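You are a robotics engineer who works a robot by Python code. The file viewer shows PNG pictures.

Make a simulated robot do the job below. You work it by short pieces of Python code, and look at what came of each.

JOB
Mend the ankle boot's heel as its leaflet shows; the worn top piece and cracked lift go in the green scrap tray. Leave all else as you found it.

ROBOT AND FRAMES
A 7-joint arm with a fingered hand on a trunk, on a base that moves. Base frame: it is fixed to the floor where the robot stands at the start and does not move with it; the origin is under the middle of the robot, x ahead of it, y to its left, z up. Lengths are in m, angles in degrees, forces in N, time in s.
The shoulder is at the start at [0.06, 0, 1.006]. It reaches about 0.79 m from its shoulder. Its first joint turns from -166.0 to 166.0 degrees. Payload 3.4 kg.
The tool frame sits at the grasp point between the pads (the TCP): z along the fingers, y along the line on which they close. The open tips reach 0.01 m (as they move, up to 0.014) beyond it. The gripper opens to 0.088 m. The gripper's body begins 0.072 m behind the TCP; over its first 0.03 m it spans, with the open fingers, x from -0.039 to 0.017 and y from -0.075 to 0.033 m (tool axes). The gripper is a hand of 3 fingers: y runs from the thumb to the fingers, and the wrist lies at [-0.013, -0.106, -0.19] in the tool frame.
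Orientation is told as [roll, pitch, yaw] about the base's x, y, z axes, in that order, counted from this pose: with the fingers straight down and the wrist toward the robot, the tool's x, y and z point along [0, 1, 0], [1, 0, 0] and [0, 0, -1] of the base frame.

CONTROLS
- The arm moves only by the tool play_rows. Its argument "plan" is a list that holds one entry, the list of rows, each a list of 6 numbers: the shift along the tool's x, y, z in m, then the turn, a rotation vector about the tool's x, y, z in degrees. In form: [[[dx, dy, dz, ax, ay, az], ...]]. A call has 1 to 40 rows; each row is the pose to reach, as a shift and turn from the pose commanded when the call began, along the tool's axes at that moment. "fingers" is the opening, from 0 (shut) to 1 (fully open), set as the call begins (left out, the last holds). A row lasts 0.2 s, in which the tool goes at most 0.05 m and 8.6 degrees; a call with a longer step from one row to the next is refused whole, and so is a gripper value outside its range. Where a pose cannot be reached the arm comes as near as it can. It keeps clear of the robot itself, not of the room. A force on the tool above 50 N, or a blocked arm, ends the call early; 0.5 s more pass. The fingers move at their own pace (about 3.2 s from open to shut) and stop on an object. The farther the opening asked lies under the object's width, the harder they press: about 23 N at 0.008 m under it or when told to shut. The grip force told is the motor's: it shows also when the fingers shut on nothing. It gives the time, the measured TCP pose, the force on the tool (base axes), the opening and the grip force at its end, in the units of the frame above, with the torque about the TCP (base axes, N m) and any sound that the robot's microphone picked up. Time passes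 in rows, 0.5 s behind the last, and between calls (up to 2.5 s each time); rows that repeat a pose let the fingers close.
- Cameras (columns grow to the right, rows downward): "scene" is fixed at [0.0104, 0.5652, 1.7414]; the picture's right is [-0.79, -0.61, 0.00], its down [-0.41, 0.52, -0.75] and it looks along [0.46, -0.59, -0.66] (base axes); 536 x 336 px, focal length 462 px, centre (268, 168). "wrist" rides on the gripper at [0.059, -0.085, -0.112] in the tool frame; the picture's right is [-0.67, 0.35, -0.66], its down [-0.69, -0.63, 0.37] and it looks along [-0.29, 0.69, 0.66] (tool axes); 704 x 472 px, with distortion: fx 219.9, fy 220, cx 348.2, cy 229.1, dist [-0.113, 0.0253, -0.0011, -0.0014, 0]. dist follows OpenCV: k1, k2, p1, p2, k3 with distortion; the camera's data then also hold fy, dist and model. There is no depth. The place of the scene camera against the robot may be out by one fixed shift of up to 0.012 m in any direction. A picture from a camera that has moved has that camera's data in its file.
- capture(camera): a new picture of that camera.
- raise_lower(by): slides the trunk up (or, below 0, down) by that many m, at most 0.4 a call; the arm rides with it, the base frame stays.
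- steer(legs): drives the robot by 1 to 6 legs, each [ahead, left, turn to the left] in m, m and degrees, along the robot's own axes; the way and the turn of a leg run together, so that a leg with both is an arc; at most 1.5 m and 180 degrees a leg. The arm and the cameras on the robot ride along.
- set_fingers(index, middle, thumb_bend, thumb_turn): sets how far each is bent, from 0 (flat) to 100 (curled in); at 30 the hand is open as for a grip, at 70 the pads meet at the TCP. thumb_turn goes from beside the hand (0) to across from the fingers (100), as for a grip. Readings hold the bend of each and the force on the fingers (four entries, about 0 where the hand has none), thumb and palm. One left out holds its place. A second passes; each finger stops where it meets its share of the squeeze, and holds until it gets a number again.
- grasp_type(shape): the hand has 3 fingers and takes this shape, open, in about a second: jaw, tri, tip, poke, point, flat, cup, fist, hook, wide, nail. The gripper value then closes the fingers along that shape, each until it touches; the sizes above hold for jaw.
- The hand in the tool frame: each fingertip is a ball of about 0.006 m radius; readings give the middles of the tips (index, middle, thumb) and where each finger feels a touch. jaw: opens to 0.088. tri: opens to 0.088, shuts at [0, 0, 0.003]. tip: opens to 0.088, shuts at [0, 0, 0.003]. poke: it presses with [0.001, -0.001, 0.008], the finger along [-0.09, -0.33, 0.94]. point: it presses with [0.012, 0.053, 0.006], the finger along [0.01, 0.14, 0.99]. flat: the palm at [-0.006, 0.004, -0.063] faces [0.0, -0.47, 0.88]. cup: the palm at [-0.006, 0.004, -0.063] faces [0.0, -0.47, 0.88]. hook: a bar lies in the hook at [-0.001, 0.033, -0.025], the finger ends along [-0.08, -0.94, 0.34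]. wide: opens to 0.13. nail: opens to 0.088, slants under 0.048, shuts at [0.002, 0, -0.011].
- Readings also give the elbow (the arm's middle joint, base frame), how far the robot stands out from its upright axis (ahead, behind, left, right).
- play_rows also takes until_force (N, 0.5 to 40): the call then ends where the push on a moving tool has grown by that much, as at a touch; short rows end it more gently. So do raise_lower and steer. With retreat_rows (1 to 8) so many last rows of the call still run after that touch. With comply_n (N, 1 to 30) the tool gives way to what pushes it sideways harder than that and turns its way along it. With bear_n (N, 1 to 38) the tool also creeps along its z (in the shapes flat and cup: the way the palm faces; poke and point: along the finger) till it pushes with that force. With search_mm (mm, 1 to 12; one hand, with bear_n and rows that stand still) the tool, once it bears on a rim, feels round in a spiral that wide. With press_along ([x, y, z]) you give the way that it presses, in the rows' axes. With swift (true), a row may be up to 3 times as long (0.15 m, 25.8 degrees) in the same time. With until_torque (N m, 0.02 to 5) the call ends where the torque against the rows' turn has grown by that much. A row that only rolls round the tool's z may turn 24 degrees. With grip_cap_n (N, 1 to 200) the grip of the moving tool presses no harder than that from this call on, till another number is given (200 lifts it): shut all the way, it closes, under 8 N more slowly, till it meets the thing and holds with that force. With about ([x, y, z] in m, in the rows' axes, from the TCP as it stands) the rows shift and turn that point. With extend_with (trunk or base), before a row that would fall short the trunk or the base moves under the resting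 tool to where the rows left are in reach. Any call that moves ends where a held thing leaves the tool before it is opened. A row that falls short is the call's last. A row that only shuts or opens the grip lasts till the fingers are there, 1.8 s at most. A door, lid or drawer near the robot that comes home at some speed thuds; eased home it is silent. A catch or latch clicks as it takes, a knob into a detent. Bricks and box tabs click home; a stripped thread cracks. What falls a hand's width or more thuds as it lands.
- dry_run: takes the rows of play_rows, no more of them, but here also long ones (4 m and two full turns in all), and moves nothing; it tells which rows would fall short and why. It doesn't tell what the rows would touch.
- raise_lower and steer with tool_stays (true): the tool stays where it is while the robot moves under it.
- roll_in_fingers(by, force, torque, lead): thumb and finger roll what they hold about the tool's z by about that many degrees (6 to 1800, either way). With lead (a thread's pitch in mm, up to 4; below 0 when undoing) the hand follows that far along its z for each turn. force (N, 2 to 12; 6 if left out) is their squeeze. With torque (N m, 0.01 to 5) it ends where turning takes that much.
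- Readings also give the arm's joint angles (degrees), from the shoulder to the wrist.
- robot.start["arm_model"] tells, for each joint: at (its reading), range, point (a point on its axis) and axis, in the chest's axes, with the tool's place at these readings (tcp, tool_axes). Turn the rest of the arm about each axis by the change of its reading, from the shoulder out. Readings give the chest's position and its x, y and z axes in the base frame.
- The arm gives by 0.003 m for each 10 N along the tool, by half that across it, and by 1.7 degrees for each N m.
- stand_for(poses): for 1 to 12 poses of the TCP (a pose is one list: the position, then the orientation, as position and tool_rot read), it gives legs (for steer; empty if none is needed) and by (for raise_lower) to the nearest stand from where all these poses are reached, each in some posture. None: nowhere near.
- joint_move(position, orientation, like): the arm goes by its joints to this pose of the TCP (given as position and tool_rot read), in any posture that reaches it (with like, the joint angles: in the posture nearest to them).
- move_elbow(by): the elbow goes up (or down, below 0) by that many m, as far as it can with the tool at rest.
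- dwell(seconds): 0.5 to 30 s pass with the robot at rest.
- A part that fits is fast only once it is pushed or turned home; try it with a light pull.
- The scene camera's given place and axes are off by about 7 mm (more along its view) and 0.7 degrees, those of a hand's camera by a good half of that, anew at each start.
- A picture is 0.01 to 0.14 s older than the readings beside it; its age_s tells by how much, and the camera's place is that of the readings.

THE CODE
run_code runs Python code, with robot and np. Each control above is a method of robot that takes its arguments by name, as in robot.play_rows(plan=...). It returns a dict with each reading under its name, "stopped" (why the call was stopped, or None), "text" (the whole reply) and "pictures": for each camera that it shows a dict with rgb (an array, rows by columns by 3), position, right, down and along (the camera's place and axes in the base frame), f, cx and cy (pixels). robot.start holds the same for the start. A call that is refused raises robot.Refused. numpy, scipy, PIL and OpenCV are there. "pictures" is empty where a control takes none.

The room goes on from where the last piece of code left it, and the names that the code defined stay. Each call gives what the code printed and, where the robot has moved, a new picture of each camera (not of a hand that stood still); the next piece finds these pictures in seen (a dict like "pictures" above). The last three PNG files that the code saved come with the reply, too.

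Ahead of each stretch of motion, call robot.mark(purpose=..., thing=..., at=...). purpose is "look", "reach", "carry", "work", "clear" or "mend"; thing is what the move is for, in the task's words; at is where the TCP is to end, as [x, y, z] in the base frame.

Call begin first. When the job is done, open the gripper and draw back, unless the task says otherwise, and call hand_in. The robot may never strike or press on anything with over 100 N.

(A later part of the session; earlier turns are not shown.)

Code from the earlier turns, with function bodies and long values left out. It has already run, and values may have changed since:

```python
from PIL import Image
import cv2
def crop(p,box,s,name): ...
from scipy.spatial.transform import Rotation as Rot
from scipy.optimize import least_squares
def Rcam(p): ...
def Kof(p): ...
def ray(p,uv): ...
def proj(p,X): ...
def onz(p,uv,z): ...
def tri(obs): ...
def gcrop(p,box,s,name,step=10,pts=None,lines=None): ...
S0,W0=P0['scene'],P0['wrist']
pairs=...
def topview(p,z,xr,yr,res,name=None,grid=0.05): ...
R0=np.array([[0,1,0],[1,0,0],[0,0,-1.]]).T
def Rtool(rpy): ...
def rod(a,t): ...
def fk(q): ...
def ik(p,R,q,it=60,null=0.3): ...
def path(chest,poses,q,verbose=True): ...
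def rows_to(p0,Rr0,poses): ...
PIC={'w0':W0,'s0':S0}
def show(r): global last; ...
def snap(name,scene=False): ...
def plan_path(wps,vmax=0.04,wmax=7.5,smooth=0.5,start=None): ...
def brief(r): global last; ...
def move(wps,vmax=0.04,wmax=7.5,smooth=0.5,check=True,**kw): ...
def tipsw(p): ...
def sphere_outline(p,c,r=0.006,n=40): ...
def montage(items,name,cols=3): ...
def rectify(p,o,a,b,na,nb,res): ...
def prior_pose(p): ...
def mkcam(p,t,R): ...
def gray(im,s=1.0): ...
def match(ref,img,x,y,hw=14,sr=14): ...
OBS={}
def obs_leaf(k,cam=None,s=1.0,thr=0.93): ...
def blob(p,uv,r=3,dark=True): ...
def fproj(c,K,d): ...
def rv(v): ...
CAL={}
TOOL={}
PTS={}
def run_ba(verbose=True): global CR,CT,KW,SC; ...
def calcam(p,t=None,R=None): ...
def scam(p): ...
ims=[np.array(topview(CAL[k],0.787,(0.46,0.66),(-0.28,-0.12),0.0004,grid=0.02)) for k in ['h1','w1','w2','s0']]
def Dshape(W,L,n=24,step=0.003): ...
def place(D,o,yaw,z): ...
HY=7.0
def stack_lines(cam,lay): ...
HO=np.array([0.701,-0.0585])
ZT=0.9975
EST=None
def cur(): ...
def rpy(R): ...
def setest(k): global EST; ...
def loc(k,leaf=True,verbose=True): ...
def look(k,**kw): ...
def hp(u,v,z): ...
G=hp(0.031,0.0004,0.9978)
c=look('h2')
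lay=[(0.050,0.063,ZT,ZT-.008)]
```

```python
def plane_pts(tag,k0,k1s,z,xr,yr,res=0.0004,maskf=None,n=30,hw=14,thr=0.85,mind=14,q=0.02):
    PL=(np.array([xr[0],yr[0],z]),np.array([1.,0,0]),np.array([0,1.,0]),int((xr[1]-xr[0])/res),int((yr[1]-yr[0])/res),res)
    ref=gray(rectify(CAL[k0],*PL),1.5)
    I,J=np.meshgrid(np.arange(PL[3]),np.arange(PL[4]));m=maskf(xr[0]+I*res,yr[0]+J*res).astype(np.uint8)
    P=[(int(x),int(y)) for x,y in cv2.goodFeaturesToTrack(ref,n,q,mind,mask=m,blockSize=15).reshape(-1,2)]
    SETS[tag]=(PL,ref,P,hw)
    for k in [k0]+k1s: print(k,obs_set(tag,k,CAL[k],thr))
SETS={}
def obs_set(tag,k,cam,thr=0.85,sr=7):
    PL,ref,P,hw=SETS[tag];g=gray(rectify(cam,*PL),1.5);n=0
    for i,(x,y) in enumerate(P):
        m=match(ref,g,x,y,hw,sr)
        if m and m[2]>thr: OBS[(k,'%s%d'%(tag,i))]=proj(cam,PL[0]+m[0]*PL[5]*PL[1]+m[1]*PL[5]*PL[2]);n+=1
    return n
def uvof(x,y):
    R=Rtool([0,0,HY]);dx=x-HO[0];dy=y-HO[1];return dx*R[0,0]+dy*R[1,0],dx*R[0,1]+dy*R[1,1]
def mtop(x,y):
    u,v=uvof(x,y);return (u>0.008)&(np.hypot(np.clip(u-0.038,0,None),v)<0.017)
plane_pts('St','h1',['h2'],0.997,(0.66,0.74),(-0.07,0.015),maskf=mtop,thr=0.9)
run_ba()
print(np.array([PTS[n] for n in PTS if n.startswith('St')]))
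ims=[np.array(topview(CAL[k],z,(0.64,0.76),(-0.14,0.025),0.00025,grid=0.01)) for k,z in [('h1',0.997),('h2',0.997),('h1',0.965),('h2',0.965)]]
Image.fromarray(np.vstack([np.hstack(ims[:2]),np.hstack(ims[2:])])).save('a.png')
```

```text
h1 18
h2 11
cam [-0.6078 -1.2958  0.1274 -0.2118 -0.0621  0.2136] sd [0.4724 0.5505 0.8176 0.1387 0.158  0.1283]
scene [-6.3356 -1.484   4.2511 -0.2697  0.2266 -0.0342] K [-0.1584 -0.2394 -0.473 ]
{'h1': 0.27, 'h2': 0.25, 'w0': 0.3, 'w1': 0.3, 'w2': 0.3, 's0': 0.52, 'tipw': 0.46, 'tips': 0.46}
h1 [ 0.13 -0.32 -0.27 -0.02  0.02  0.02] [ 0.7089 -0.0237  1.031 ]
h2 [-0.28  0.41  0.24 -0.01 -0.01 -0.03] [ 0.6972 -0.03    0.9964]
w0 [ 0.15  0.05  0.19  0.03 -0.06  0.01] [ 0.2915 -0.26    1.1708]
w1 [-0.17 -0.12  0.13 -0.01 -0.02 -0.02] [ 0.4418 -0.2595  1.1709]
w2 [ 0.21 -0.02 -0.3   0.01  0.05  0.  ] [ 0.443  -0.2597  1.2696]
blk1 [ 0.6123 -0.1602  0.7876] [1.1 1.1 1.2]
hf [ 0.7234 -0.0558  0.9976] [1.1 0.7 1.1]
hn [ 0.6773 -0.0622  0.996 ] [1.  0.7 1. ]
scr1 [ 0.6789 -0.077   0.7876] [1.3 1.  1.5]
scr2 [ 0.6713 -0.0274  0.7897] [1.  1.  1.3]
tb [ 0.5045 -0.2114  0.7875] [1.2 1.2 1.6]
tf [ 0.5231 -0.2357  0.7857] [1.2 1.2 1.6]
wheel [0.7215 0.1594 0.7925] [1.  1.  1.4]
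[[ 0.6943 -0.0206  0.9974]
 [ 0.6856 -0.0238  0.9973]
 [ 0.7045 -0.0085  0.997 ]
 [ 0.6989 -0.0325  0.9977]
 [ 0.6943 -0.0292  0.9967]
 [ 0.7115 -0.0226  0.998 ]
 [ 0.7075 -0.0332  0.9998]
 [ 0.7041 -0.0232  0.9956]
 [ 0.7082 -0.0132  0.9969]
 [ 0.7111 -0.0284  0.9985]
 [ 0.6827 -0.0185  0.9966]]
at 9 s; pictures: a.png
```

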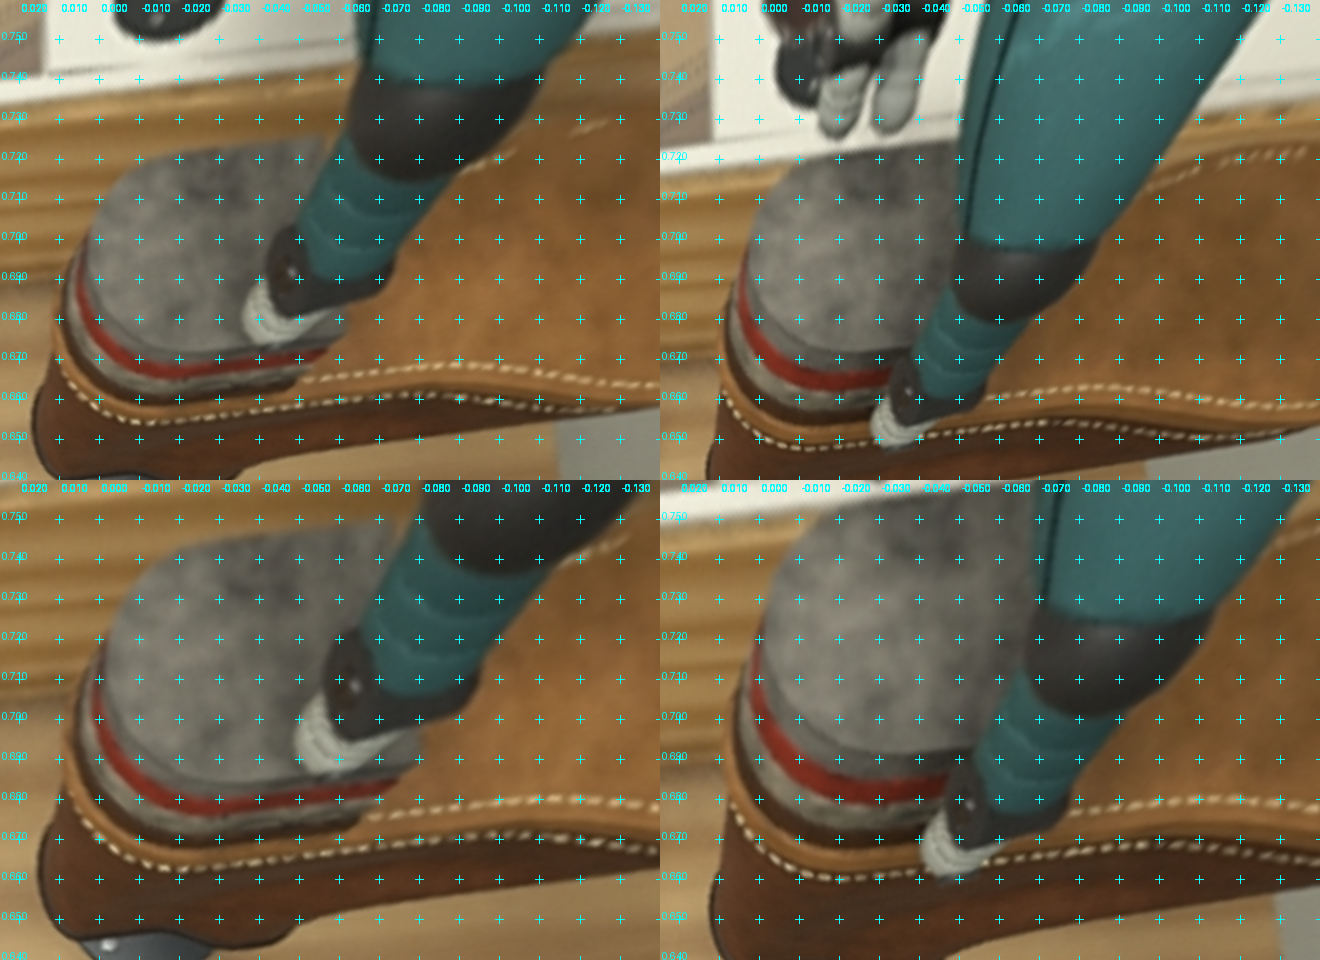

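```python
setest('h2');ZT=0.997;HO=np.array([0.701,-0.0588])
def rel(rows,**kw): return brief(robot.play_rows(plan=[[list(map(float,r))+[0.]*(6-len(r)) for r in rows]],**kw))
rel([[0.0005,0,-0.0005]]*5,fingers=0.35)
c=look('h3')
gcrop(c,(270,200,400,345),7.5,'a.png',lines=[sphere_outline(c,np.array(t)@TOOL['h3'][1].T+TOOL['h3'][0]) for t in last['fingertips']])
```

```text
t: 11.1 | position: [0.6979, -0.029, 0.9974] | tool_rot: [0.4, -0.1, 7.0] | force: [1.6, 0.6, -0.2] | mean force: [0.91, 0.5, 0.05] | ft_torque: [0.01, 0.03, 0.03] | grip_width: 0.0405 | grip_force: 23.1 | bend: [50.0, 50.0, 52.0, 100.0] | finger forces: [14.8, 8.3, 0.1, 0.0, 21.6, 0.0] | fingertips: [[0.0057, 0.0269, 0.0034], [-0.0099, 0.0281, 0.0033], [-0.0001, -0.0289, 0.0032]] | touch: [[0.005, 0.0257, 0.0037], [-0.0096, 0.0249, 0.0027], [0.0003, -0.0245, 0.0027]] | joint angles: [7.1, 18.8, -1.6, 107.1, 29.8, 20.6, -40.1] | joints allow a turn about the tool's z of: [140.0, -110.0]
h3 n 32 rms 0.40 corr [ 0.2  -0.01 -0.62  0.01 -0.04 -0.03] pose [ 0.6973 -0.0295  0.997 ] [ 0.42 -0.12  6.94]
at 11 s; pictures: scene, wrist, a.png
```

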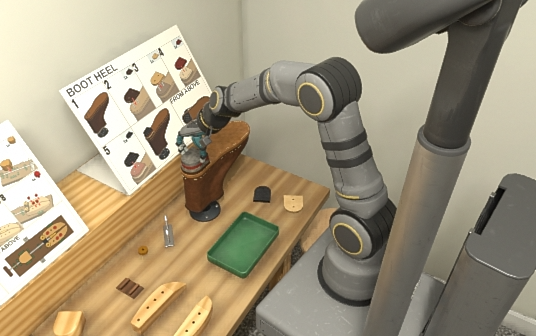

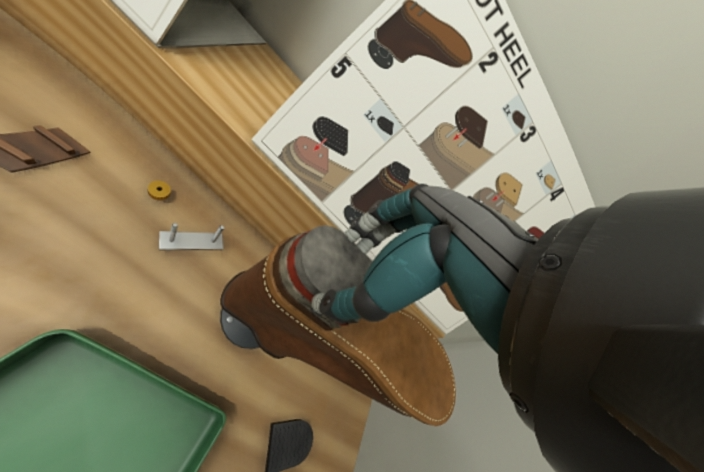

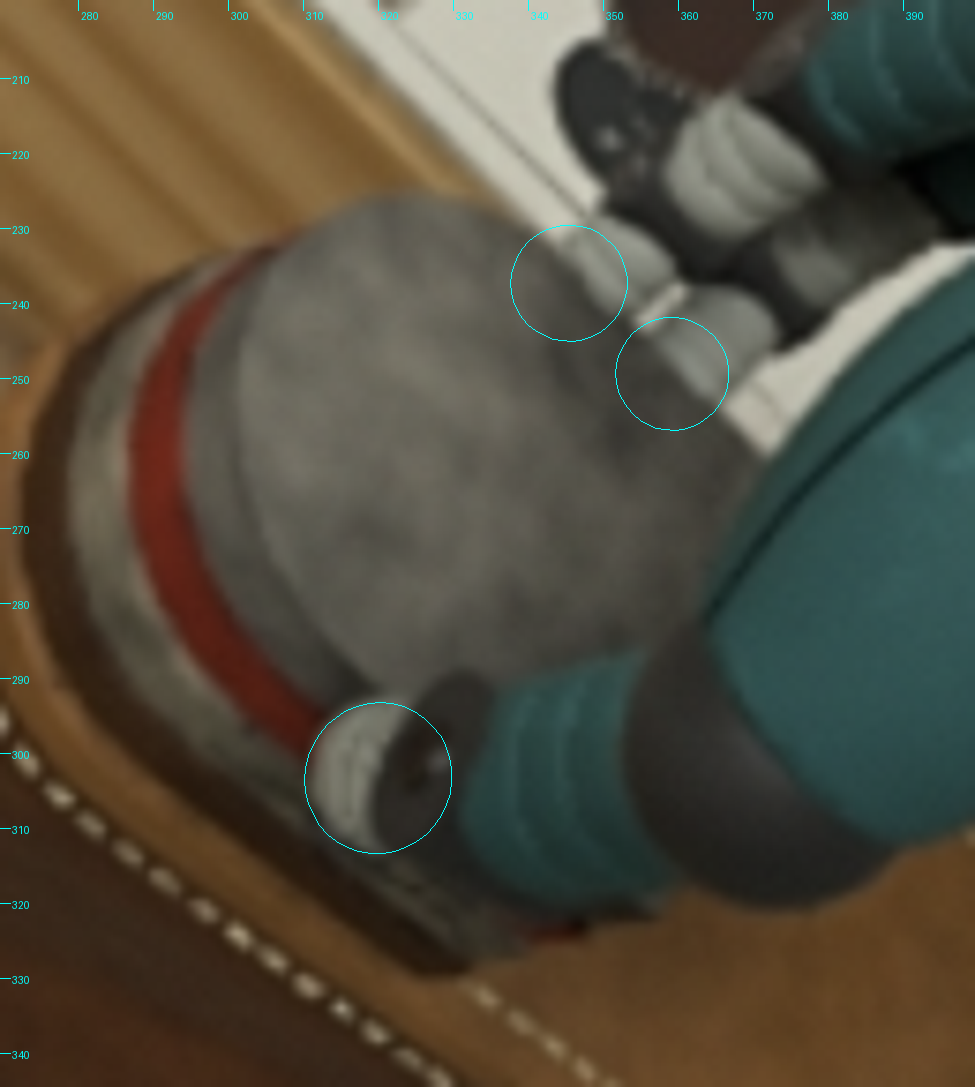

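```python
p,e=cur()
robot.mark(purpose='work',thing='worn top piece',at=[p[0],p[1],p[2]+0.03])
up=Rtool(e).T@np.array([0,0,1.])
rel([up*d for d in [0.001,0.003,0.005,0.007,0.009,0.012,0.016,0.022,0.028,0.03]])
c=look('h4')
gcrop(c,(240,200,400,360),6.5,'a.png')
crop(PIC['sh4'],(160,115,230,185),12,'b.png')
```

```text
t: 13.2 | position: [0.6969, -0.0289, 1.0244] | tool_rot: [0.4, -0.1, 6.9] | force: [-0.7, 1.0, 0.3] | ft_torque: [0.01, 0.0, 0.01] | grip_width: 0.028 | grip_force: 0.0 | bend: [56.0, 56.0, 58.0, 100.0] | finger forces: [0.1, 0.0, 0.0, 0.0, 0.0, 0.1] | fingertips: [[0.0057, 0.0205, 0.0033], [-0.0091, 0.021, 0.0046], [0.0, -0.0205, 0.0024]] | joint angles: [4.8, 16.2, -4.0, 105.3, 26.0, 24.7, -35.4] | joints allow a turn about the tool's z of: [10.0, -110.0] | heard: pop | stopped in row 9: the held thing left the tool; the commanded pose is now the measured one
h4 n 32 rms 0.68 corr [-0.13 -0.1  -0.57  0.02 -0.03 -0.02] pose [ 0.6977 -0.0288  1.0238] [ 0.42 -0.12  6.88]
at 13 s; pictures: scene, wrist, a.png, b.png
```

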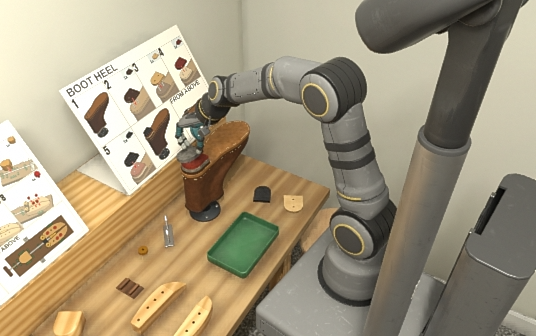

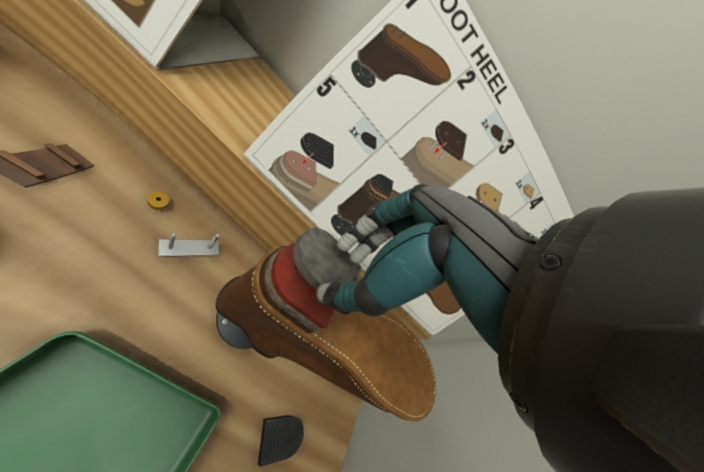

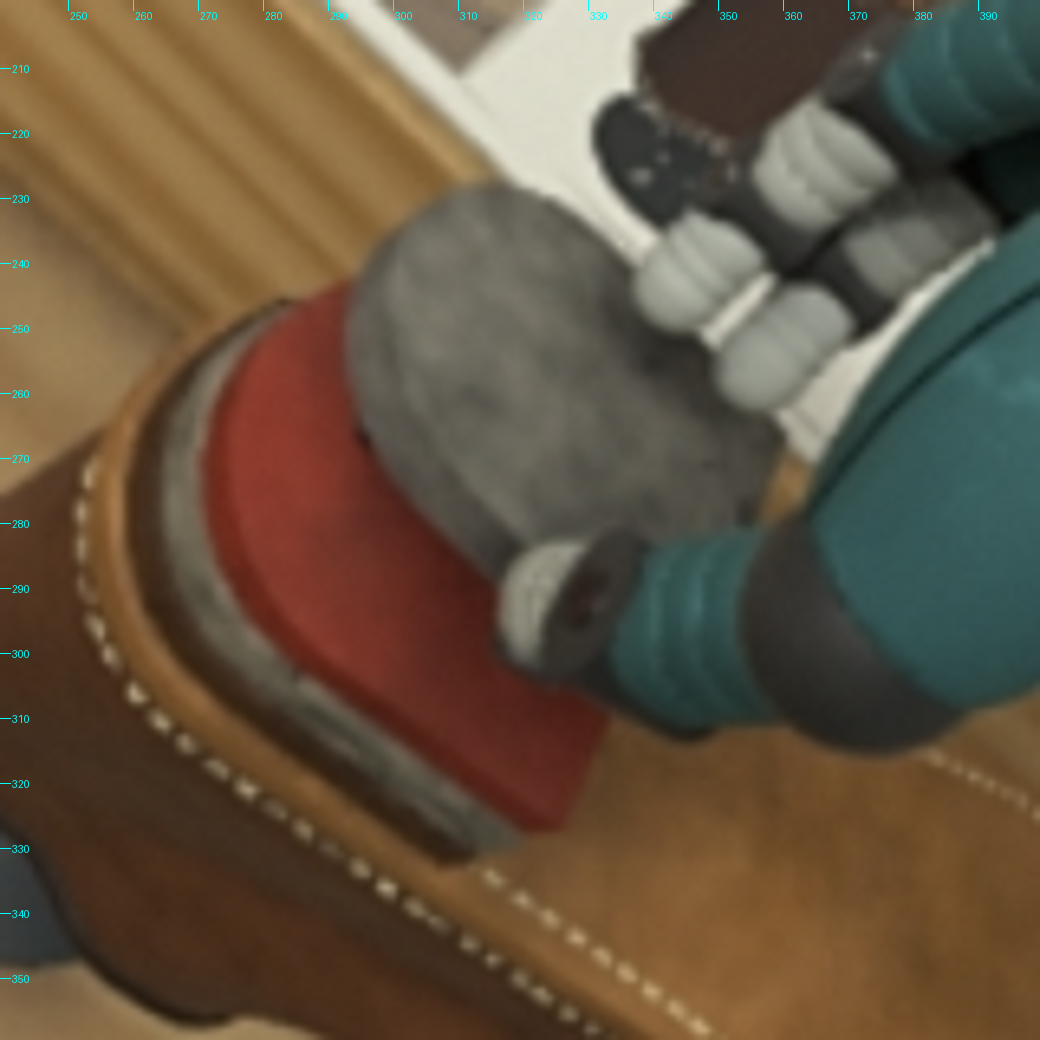

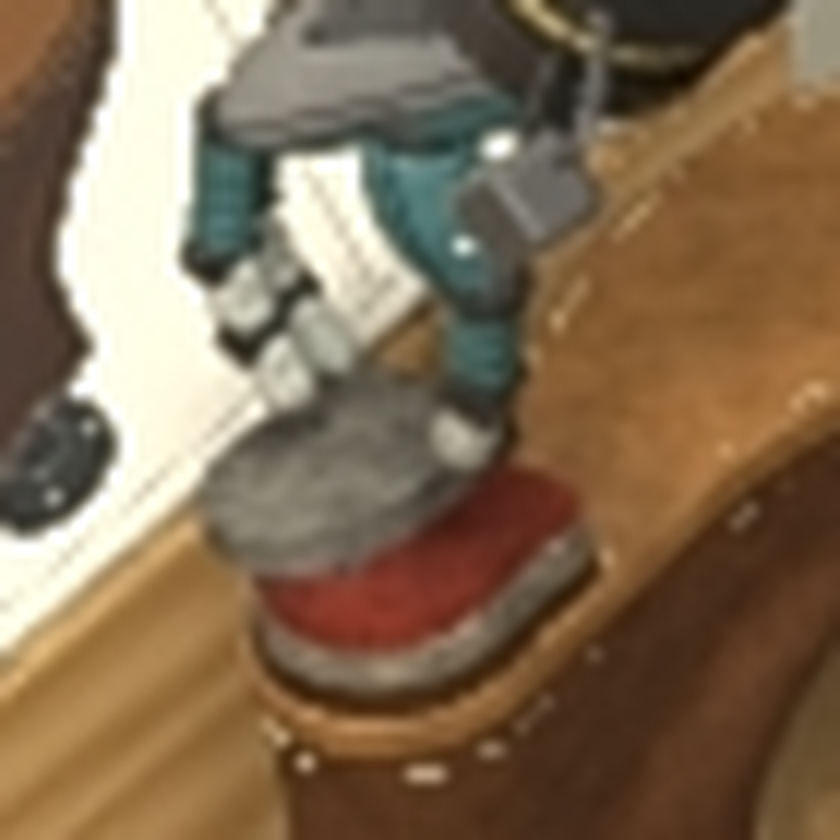

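```python
c=look('h4b')
gcrop(c,(270,215,375,335),9,'a.png')
gcrop(PIC['sh4b'],(170,130,220,180),18,'b.png')
print(np.abs(gray(PIC['h4b']['rgb'])[220:320,280:370]/gray(PIC['h4b']['rgb']).mean()-gray(PIC['h4']['rgb'])[220:320,280:370]/gray(PIC['h4']['rgb']).mean()).max())
print(proj(c,[hp(0.015,0,0.989),hp(0.045,0,0.989)]))
```

```text
h4b n 31 rms 0.51 corr [-0.13 -0.11 -0.55  0.02 -0.02 -0.02] pose [ 0.6977 -0.0288  1.0238] [ 0.41 -0.12  6.88]
0.012286931
[[326.1221 289.6628]
 [298.9056 266.5732]]
at 13 s; pictures: a.png, b.png
```

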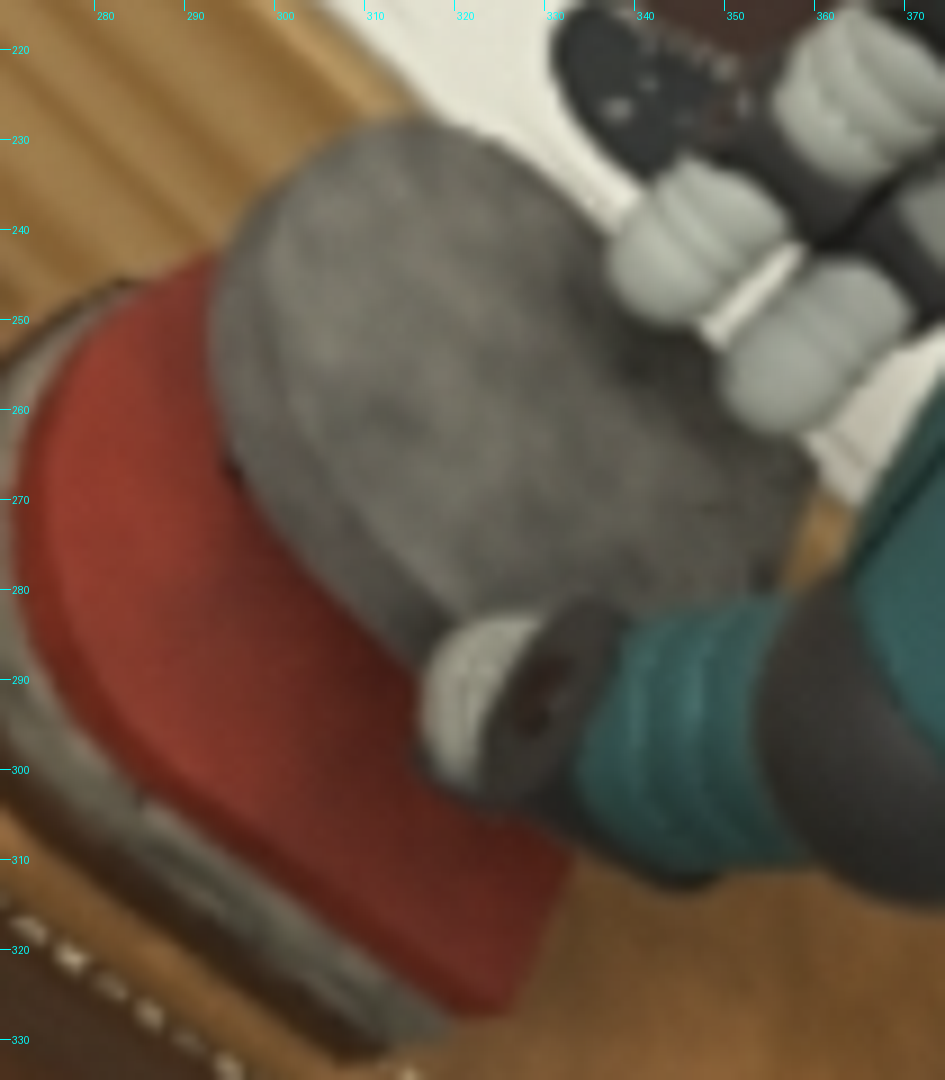

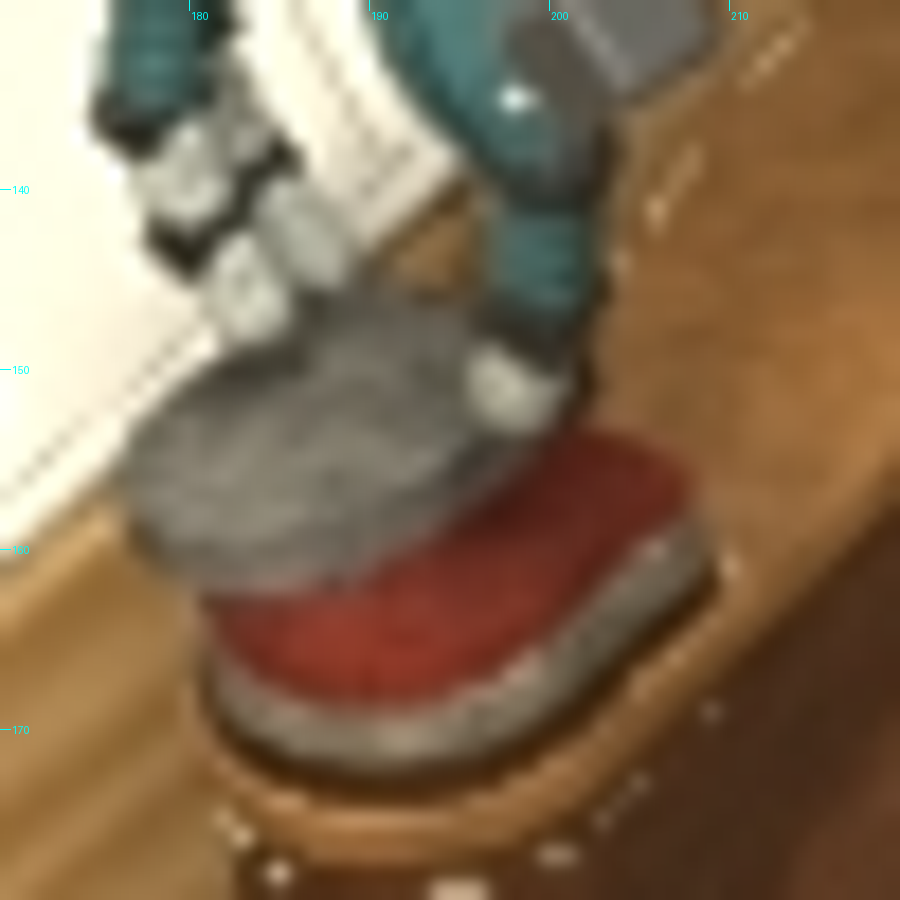

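```python
def dist_poly(P,C):
    A=C[:-1];B=C[1:];d=B-A;l=(d**2).sum(1)+1e-12;out=[]
    for p in P:
        t=np.clip(((p-A)*d).sum(1)/l,0,1);Q=A+t[:,None]*d;D=np.linalg.norm(Q-p,axis=1);D[l<1e-9]=1e9;i=D.argmin()
        out.append(D[i]*np.sign(d[i,0]*(p-Q[i])[1]-d[i,1]*(p-Q[i])[0]))
    return np.array(out)
def px(pts,box,s): return np.array(pts,float)/s+np.array(box[:2])-0.5
def part3(x,D,dz=0):
    R=Rtool(x[3:6]);return np.array(x[:3])+np.c_[D,np.full(len(D),dz)]@R.T
cw,cs=CAL['h4b'],CAL['sh4b']
wt=px([(400,120),(470,130),(540,168),(600,225),(800,440),(816,470),(795,540),(778,585),(262,260),(275,370),(330,480),(400,565),(450,612),(335,138)],(270,215),9)
wb=px([(212,290),(208,350),(225,440),(270,525),(340,600),(410,665)],(270,215),9)
st=px([(150,415),(200,370),(410,288),(460,300),(200,520),(280,535),(360,505),(440,460)],(170,130),18)
sb=px([(230,598),(300,595),(370,572),(450,522),(520,472)],(170,130),18)
Dt=Dshape(0.049,0.062,40)
def res(x): return np.r_[dist_poly(wt,proj(cw,part3(x,Dt))),dist_poly(wb,proj(cw,part3(x,Dt,0.008))),2*dist_poly(st,proj(cs,part3(x,Dt))),2*dist_poly(sb,proj(cs,part3(x,Dt,0.008)))]
s=least_squares(res,[0.712,-0.058,1.003,0,12,7],x_scale=[.001]*3+[1]*3,loss='soft_l1');x=s.x;print(x,np.sqrt((s.fun**2).mean()),np.sqrt(np.diag(np.linalg.inv(s.jac.T@s.jac)))*.5)
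print('mid sides top',part3(x,np.array([[0.028,-0.025],[0.028,0.025]])),'bottom',part3(x,np.array([[0.028,-0.025],[0.028,0],[0.028,0.025]]),0.008))
XW=x
gcrop(cw,(270,215,375,335),9,'a.png',lines=[proj(cw,part3(x,Dt,d)) for d in (0,0.008)])
gcrop(cs,(170,130,220,180),18,'b.png',lines=[proj(cs,part3(x,Dt,d)) for d in (0,0.008)])
```

```text
[ 0.7162 -0.0587  0.9986 -0.017   8.3869  2.9995] 0.6756122117051251 [0.0007 0.0002 0.0006 0.6139 0.5515 1.0499]
mid sides top [[ 0.6901 -0.032   1.0022]
 [ 0.7395 -0.0295  0.9949]] bottom [[ 0.6889 -0.0321  0.9943]
 [ 0.7136 -0.0308  0.9906]
 [ 0.7383 -0.0295  0.987 ]]
at 13 s; pictures: a.png, b.png
```

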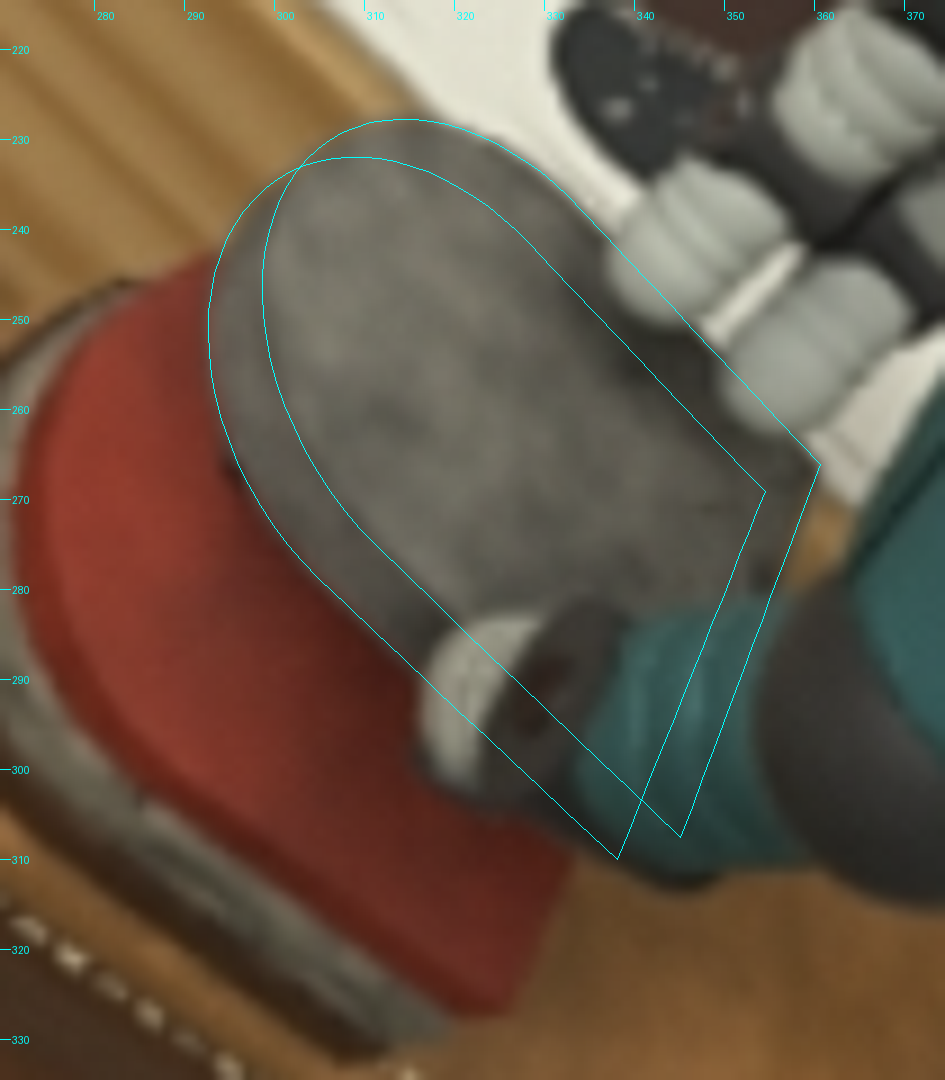

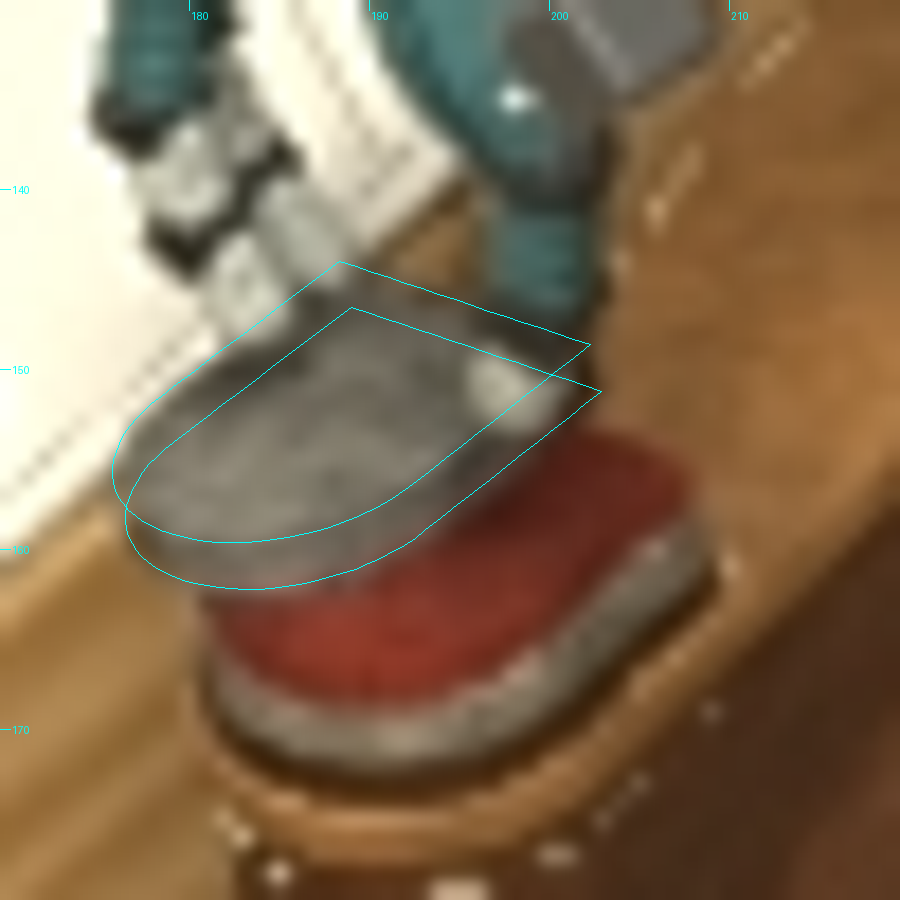

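```python
G=part3(XW,np.array([[0.027,0.0005]]),0.0015)[0];print(G)
robot.mark(purpose='mend',thing='worn top piece',at=list(G))
n=Rtool(XW[3:6])[:,2]
move([[*(G-0.024*n),0,8,3]],vmax=0.005,wmax=2.5,fingers=0.76)
c=look('h5')
move([[*G,0,8,3]],vmax=0.008,until_force=4)
c=look('h6')
gcrop(c,(270,200,400,345),7.5,'a.png',lines=[proj(c,part3(XW,Dt,d)) for d in (0,0.008)])
print('piece top centre in tool',(part3(XW,np.array([[0.027,0]]))[0]-TOOL['h6'][0])@TOOL['h6'][1])
```

```text
[ 0.7151 -0.0317  0.997 ]
t: 15.0 | position: [0.7191, -0.0318, 1.0199] | tool_rot: [0.1, 8.1, 2.8] | force: [0.4, -0.1, -1.0] | ft_torque: [-0.02, 0.01, 0.0] | grip_width: 0.0675 | grip_force: 0.2 | bend: [40.0, 40.0, 39.0, 99.0] | finger forces: [0.1, 0.0, 0.0, 0.0, 0.0, 0.0] | fingertips: [[0.005, 0.0397, 0.0035], [-0.0091, 0.0386, 0.0044], [-0.0004, -0.0406, 0.0029]] | joint angles: [-1.9, 25.1, -10.8, 91.0, 15.5, 36.6, -19.7] | joints allow a turn about the tool's z of: [110.0, -80.0]
h5 n 31 rms 0.33 corr [-0.31 -0.4  -0.16 -0.    0.04  0.03] pose [ 0.7188 -0.0318  1.0199] [0.12 8.15 2.87]
t: 16.8 | position: [0.7163, -0.0315, 0.9971] | tool_rot: [-0.3, 7.9, 3.2] | force: [0.3, 0.9, 0.5] | ft_torque: [0.0, -0.03, -0.02] | grip_width: 0.0675 | grip_force: 0.0 | bend: [40.0, 40.0, 39.0, 99.0] | finger forces: [0.0, 0.0, 0.0, 0.1, 0.0, 0.0] | fingertips: [[0.005, 0.0397, 0.0035], [-0.0091, 0.0386, 0.0044], [-0.0004, -0.0406, 0.0029]] | joint angles: [-1.4, 26.2, -9.8, 94.0, 16.4, 32.2, -21.3] | joints allow a turn about the tool's z of: [110.0, -90.0]
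h6 n 29 rms 0.41 corr [-0.1  -0.18 -0.68 -0.03 -0.06  0.  ] pose [ 0.7162 -0.0314  0.9969] [-0.32  7.85  3.22]
piece top centre in tool [-0.0003 -0.0017 -0.0014]
at 17 s; pictures: scene, wrist, a.png
```

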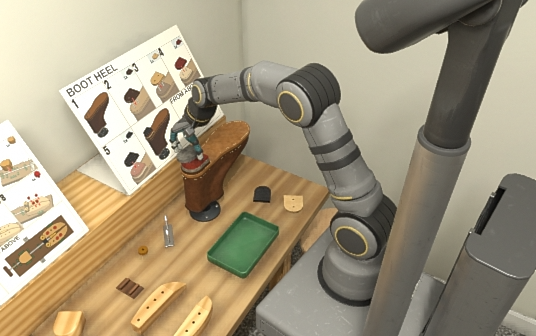

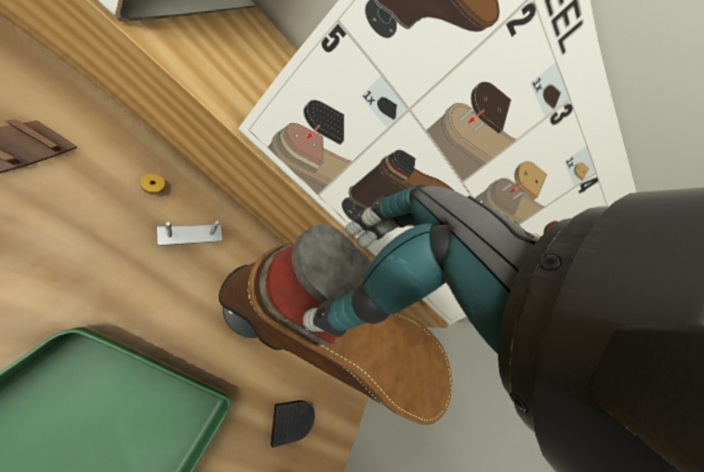

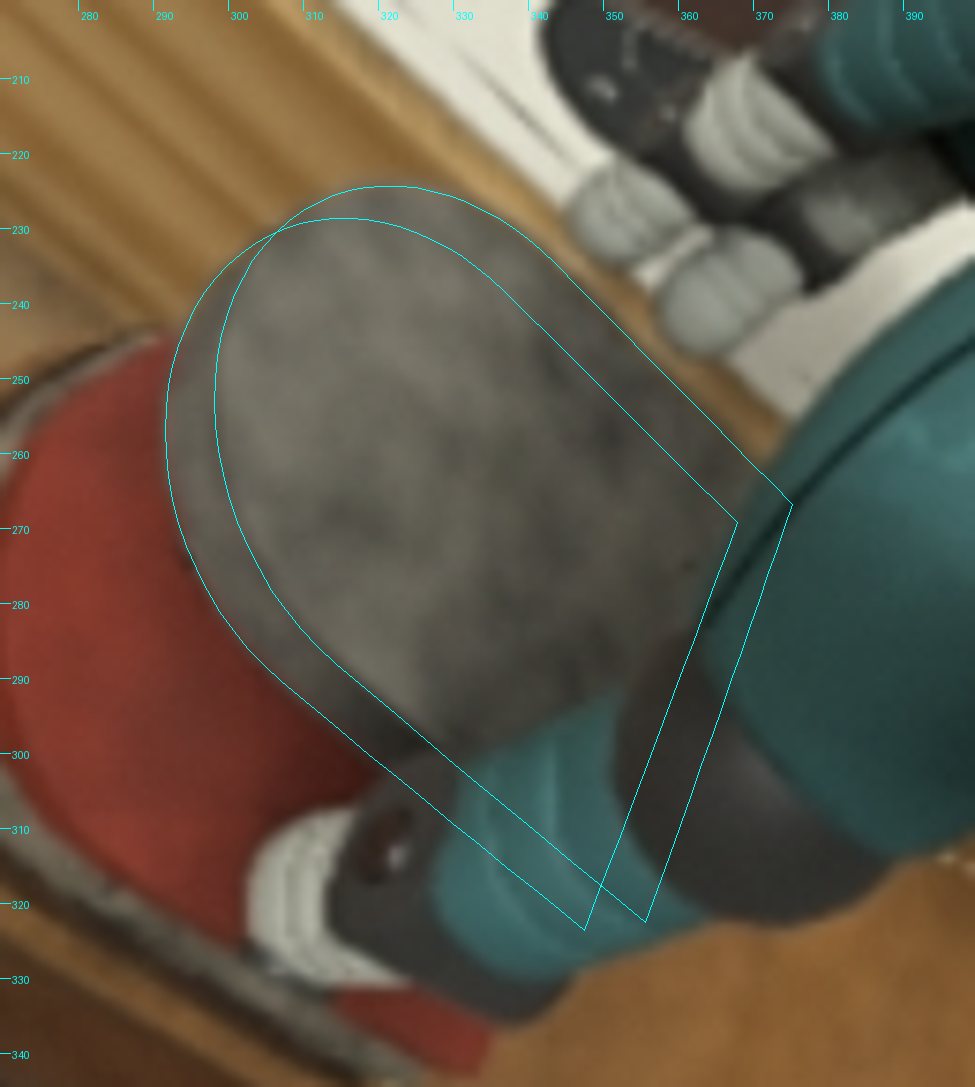

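```python
rel([[0,-0.001,0]]*5,fingers=0.35,grip_cap_n=8)
c=look('h7')
gcrop(c,(270,200,400,345),7.5,'a.png',lines=[proj(c,part3(XW,Dt,d)) for d in (0,0.008)])
```

```text
t: 18.5 | position: [0.7141, -0.0312, 0.9996] | tool_rot: [-0.3, 7.9, 3.1] | force: [-0.5, 0.0, -0.4] | mean force: [0.02, -0.11, -0.12] | ft_torque: [0.01, 0.0, -0.02] | grip_width: 0.045 | grip_force: 8.1 | bend: [51.0, 51.0, 48.0, 100.0] | finger forces: [5.1, 2.6, 0.0, 0.0, 7.5, 0.0] | fingertips: [[0.0051, 0.0276, 0.0029], [-0.0102, 0.0266, 0.0033], [0.0, -0.0307, 0.0026]] | touch: [[0.0056, 0.0229, 0.0025], [-0.0103, 0.0233, 0.0032], [0.0002, -0.0274, 0.0029]] | joint angles: [-1.4, 25.8, -9.9, 94.3, 16.4, 32.3, -21.2] | joints allow a turn about the tool's z of: [110.0, -90.0]
h7 n 30 rms 0.49 corr [ 0.33  0.26 -0.72  0.    0.01  0.01] pose [ 0.7147 -0.0315  0.998 ] [-0.22  7.89  3.09]
at 19 s; pictures: scene, wrist, a.png
```

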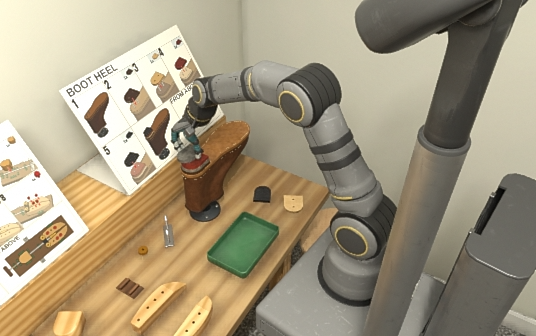

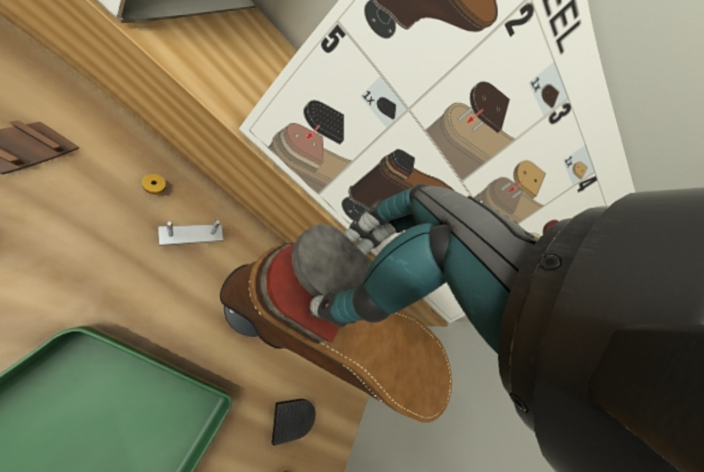

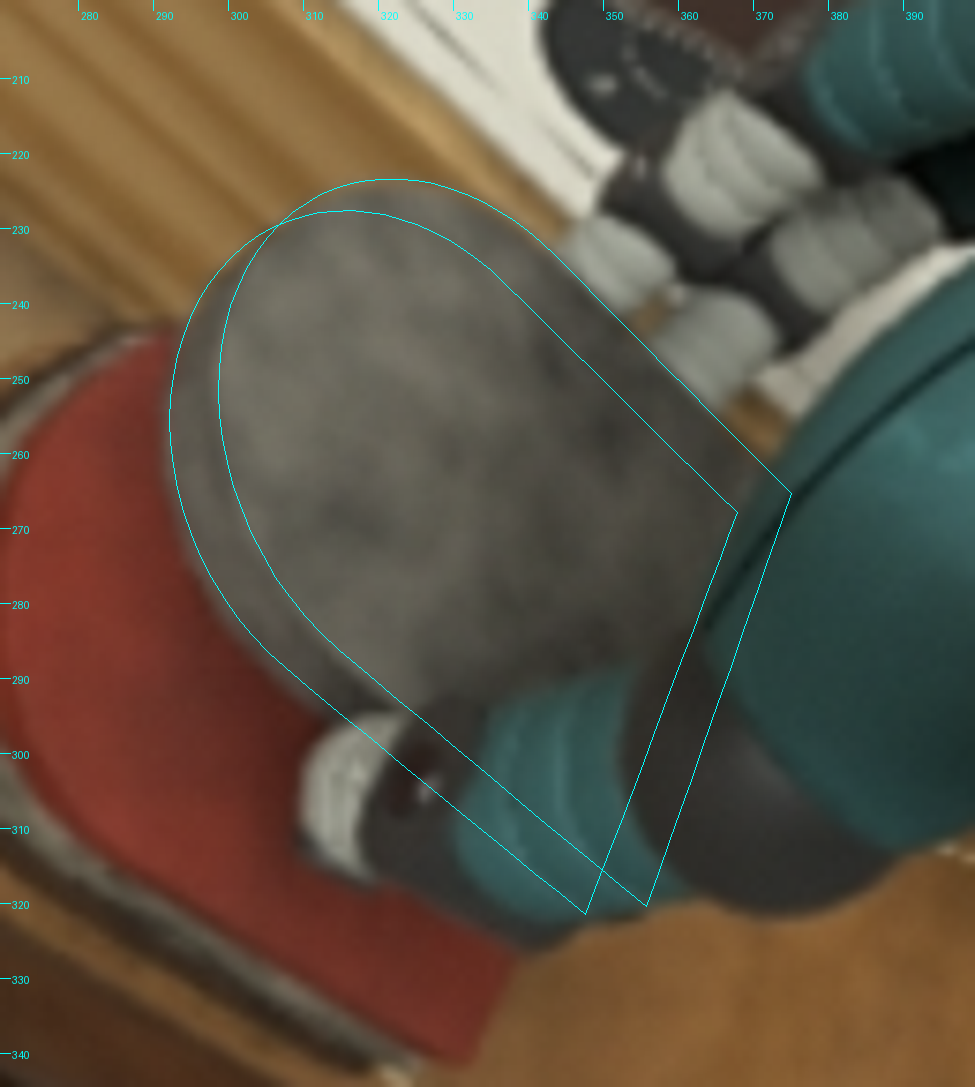

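```python
robot.mark(purpose='carry',thing='worn top piece',at=[0.535,-0.05,0.792])
move([[0.7155,-0.0315,1.015,0,7.5,3],[0.70,-0.035,1.04,0,4,5]],vmax=0.012)
c=look('h8')
for n in ['tray1','tray2','tray3','tray4','table corner']: print(n,tri([(CAL['s0'],pairs[n][0]),(CAL['w0'],pairs[n][1])]))
gcrop(c,(230,210,390,370),6.5,'a.png')
topview(CAL['w1'],0.78,(0.40,0.80),(-0.35,0.2),0.0005,'b.png')
```

```text
t: 20.2 | position: [0.7004, -0.035, 1.04] | tool_rot: [0.0, 3.9, 4.9] | force: [-0.4, 0.5, -0.3] | ft_torque: [-0.04, -0.02, -0.03] | grip_width: 0.045 | grip_force: 7.8 | bend: [51.0, 51.0, 48.0, 100.0] | finger forces: [5.1, 2.6, 0.1, 0.1, 7.6, 0.0] | fingertips: [[0.0051, 0.0276, 0.0029], [-0.0102, 0.0266, 0.0033], [0.0, -0.0307, 0.0026]] | touch: [[0.005, 0.0229, 0.0031], [-0.0099, 0.0235, 0.003], [0.0005, -0.0269, 0.0031]] | joint angles: [0.9, 17.4, -8.5, 99.2, 18.4, 32.4, -25.9] | joints allow a turn about the tool's z of: [130.0, -100.0]
h8 n 32 rms 0.32 corr [-0.29  0.42 -1.09  0.09  0.01 -0.04] pose [ 0.7004 -0.0352  1.0399] [0.16 3.89 4.86]
tray1 (array([ 0.589 , -0.0958,  0.8072]), [0.0004790151180327188, 0.0004790151180327194])
tray2 (array([ 0.4791, -0.1092,  0.7998]), [0.0028950858653922066, 0.0028950858653924647])
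tray3 (array([0.4612, 0.0607, 0.8025]), [0.0017340455490377832, 0.0017340455490377012])
tray4 (array([0.5683, 0.0754, 0.8076]), [0.00019862325820297093, 0.0001986232582027166])
table corner (array([ 0.4667, -0.349 ,  0.7775]), [0.0003639000727116906, 0.0003639000727116446])
at 20 s; pictures: scene, wrist, a.png, b.png
```

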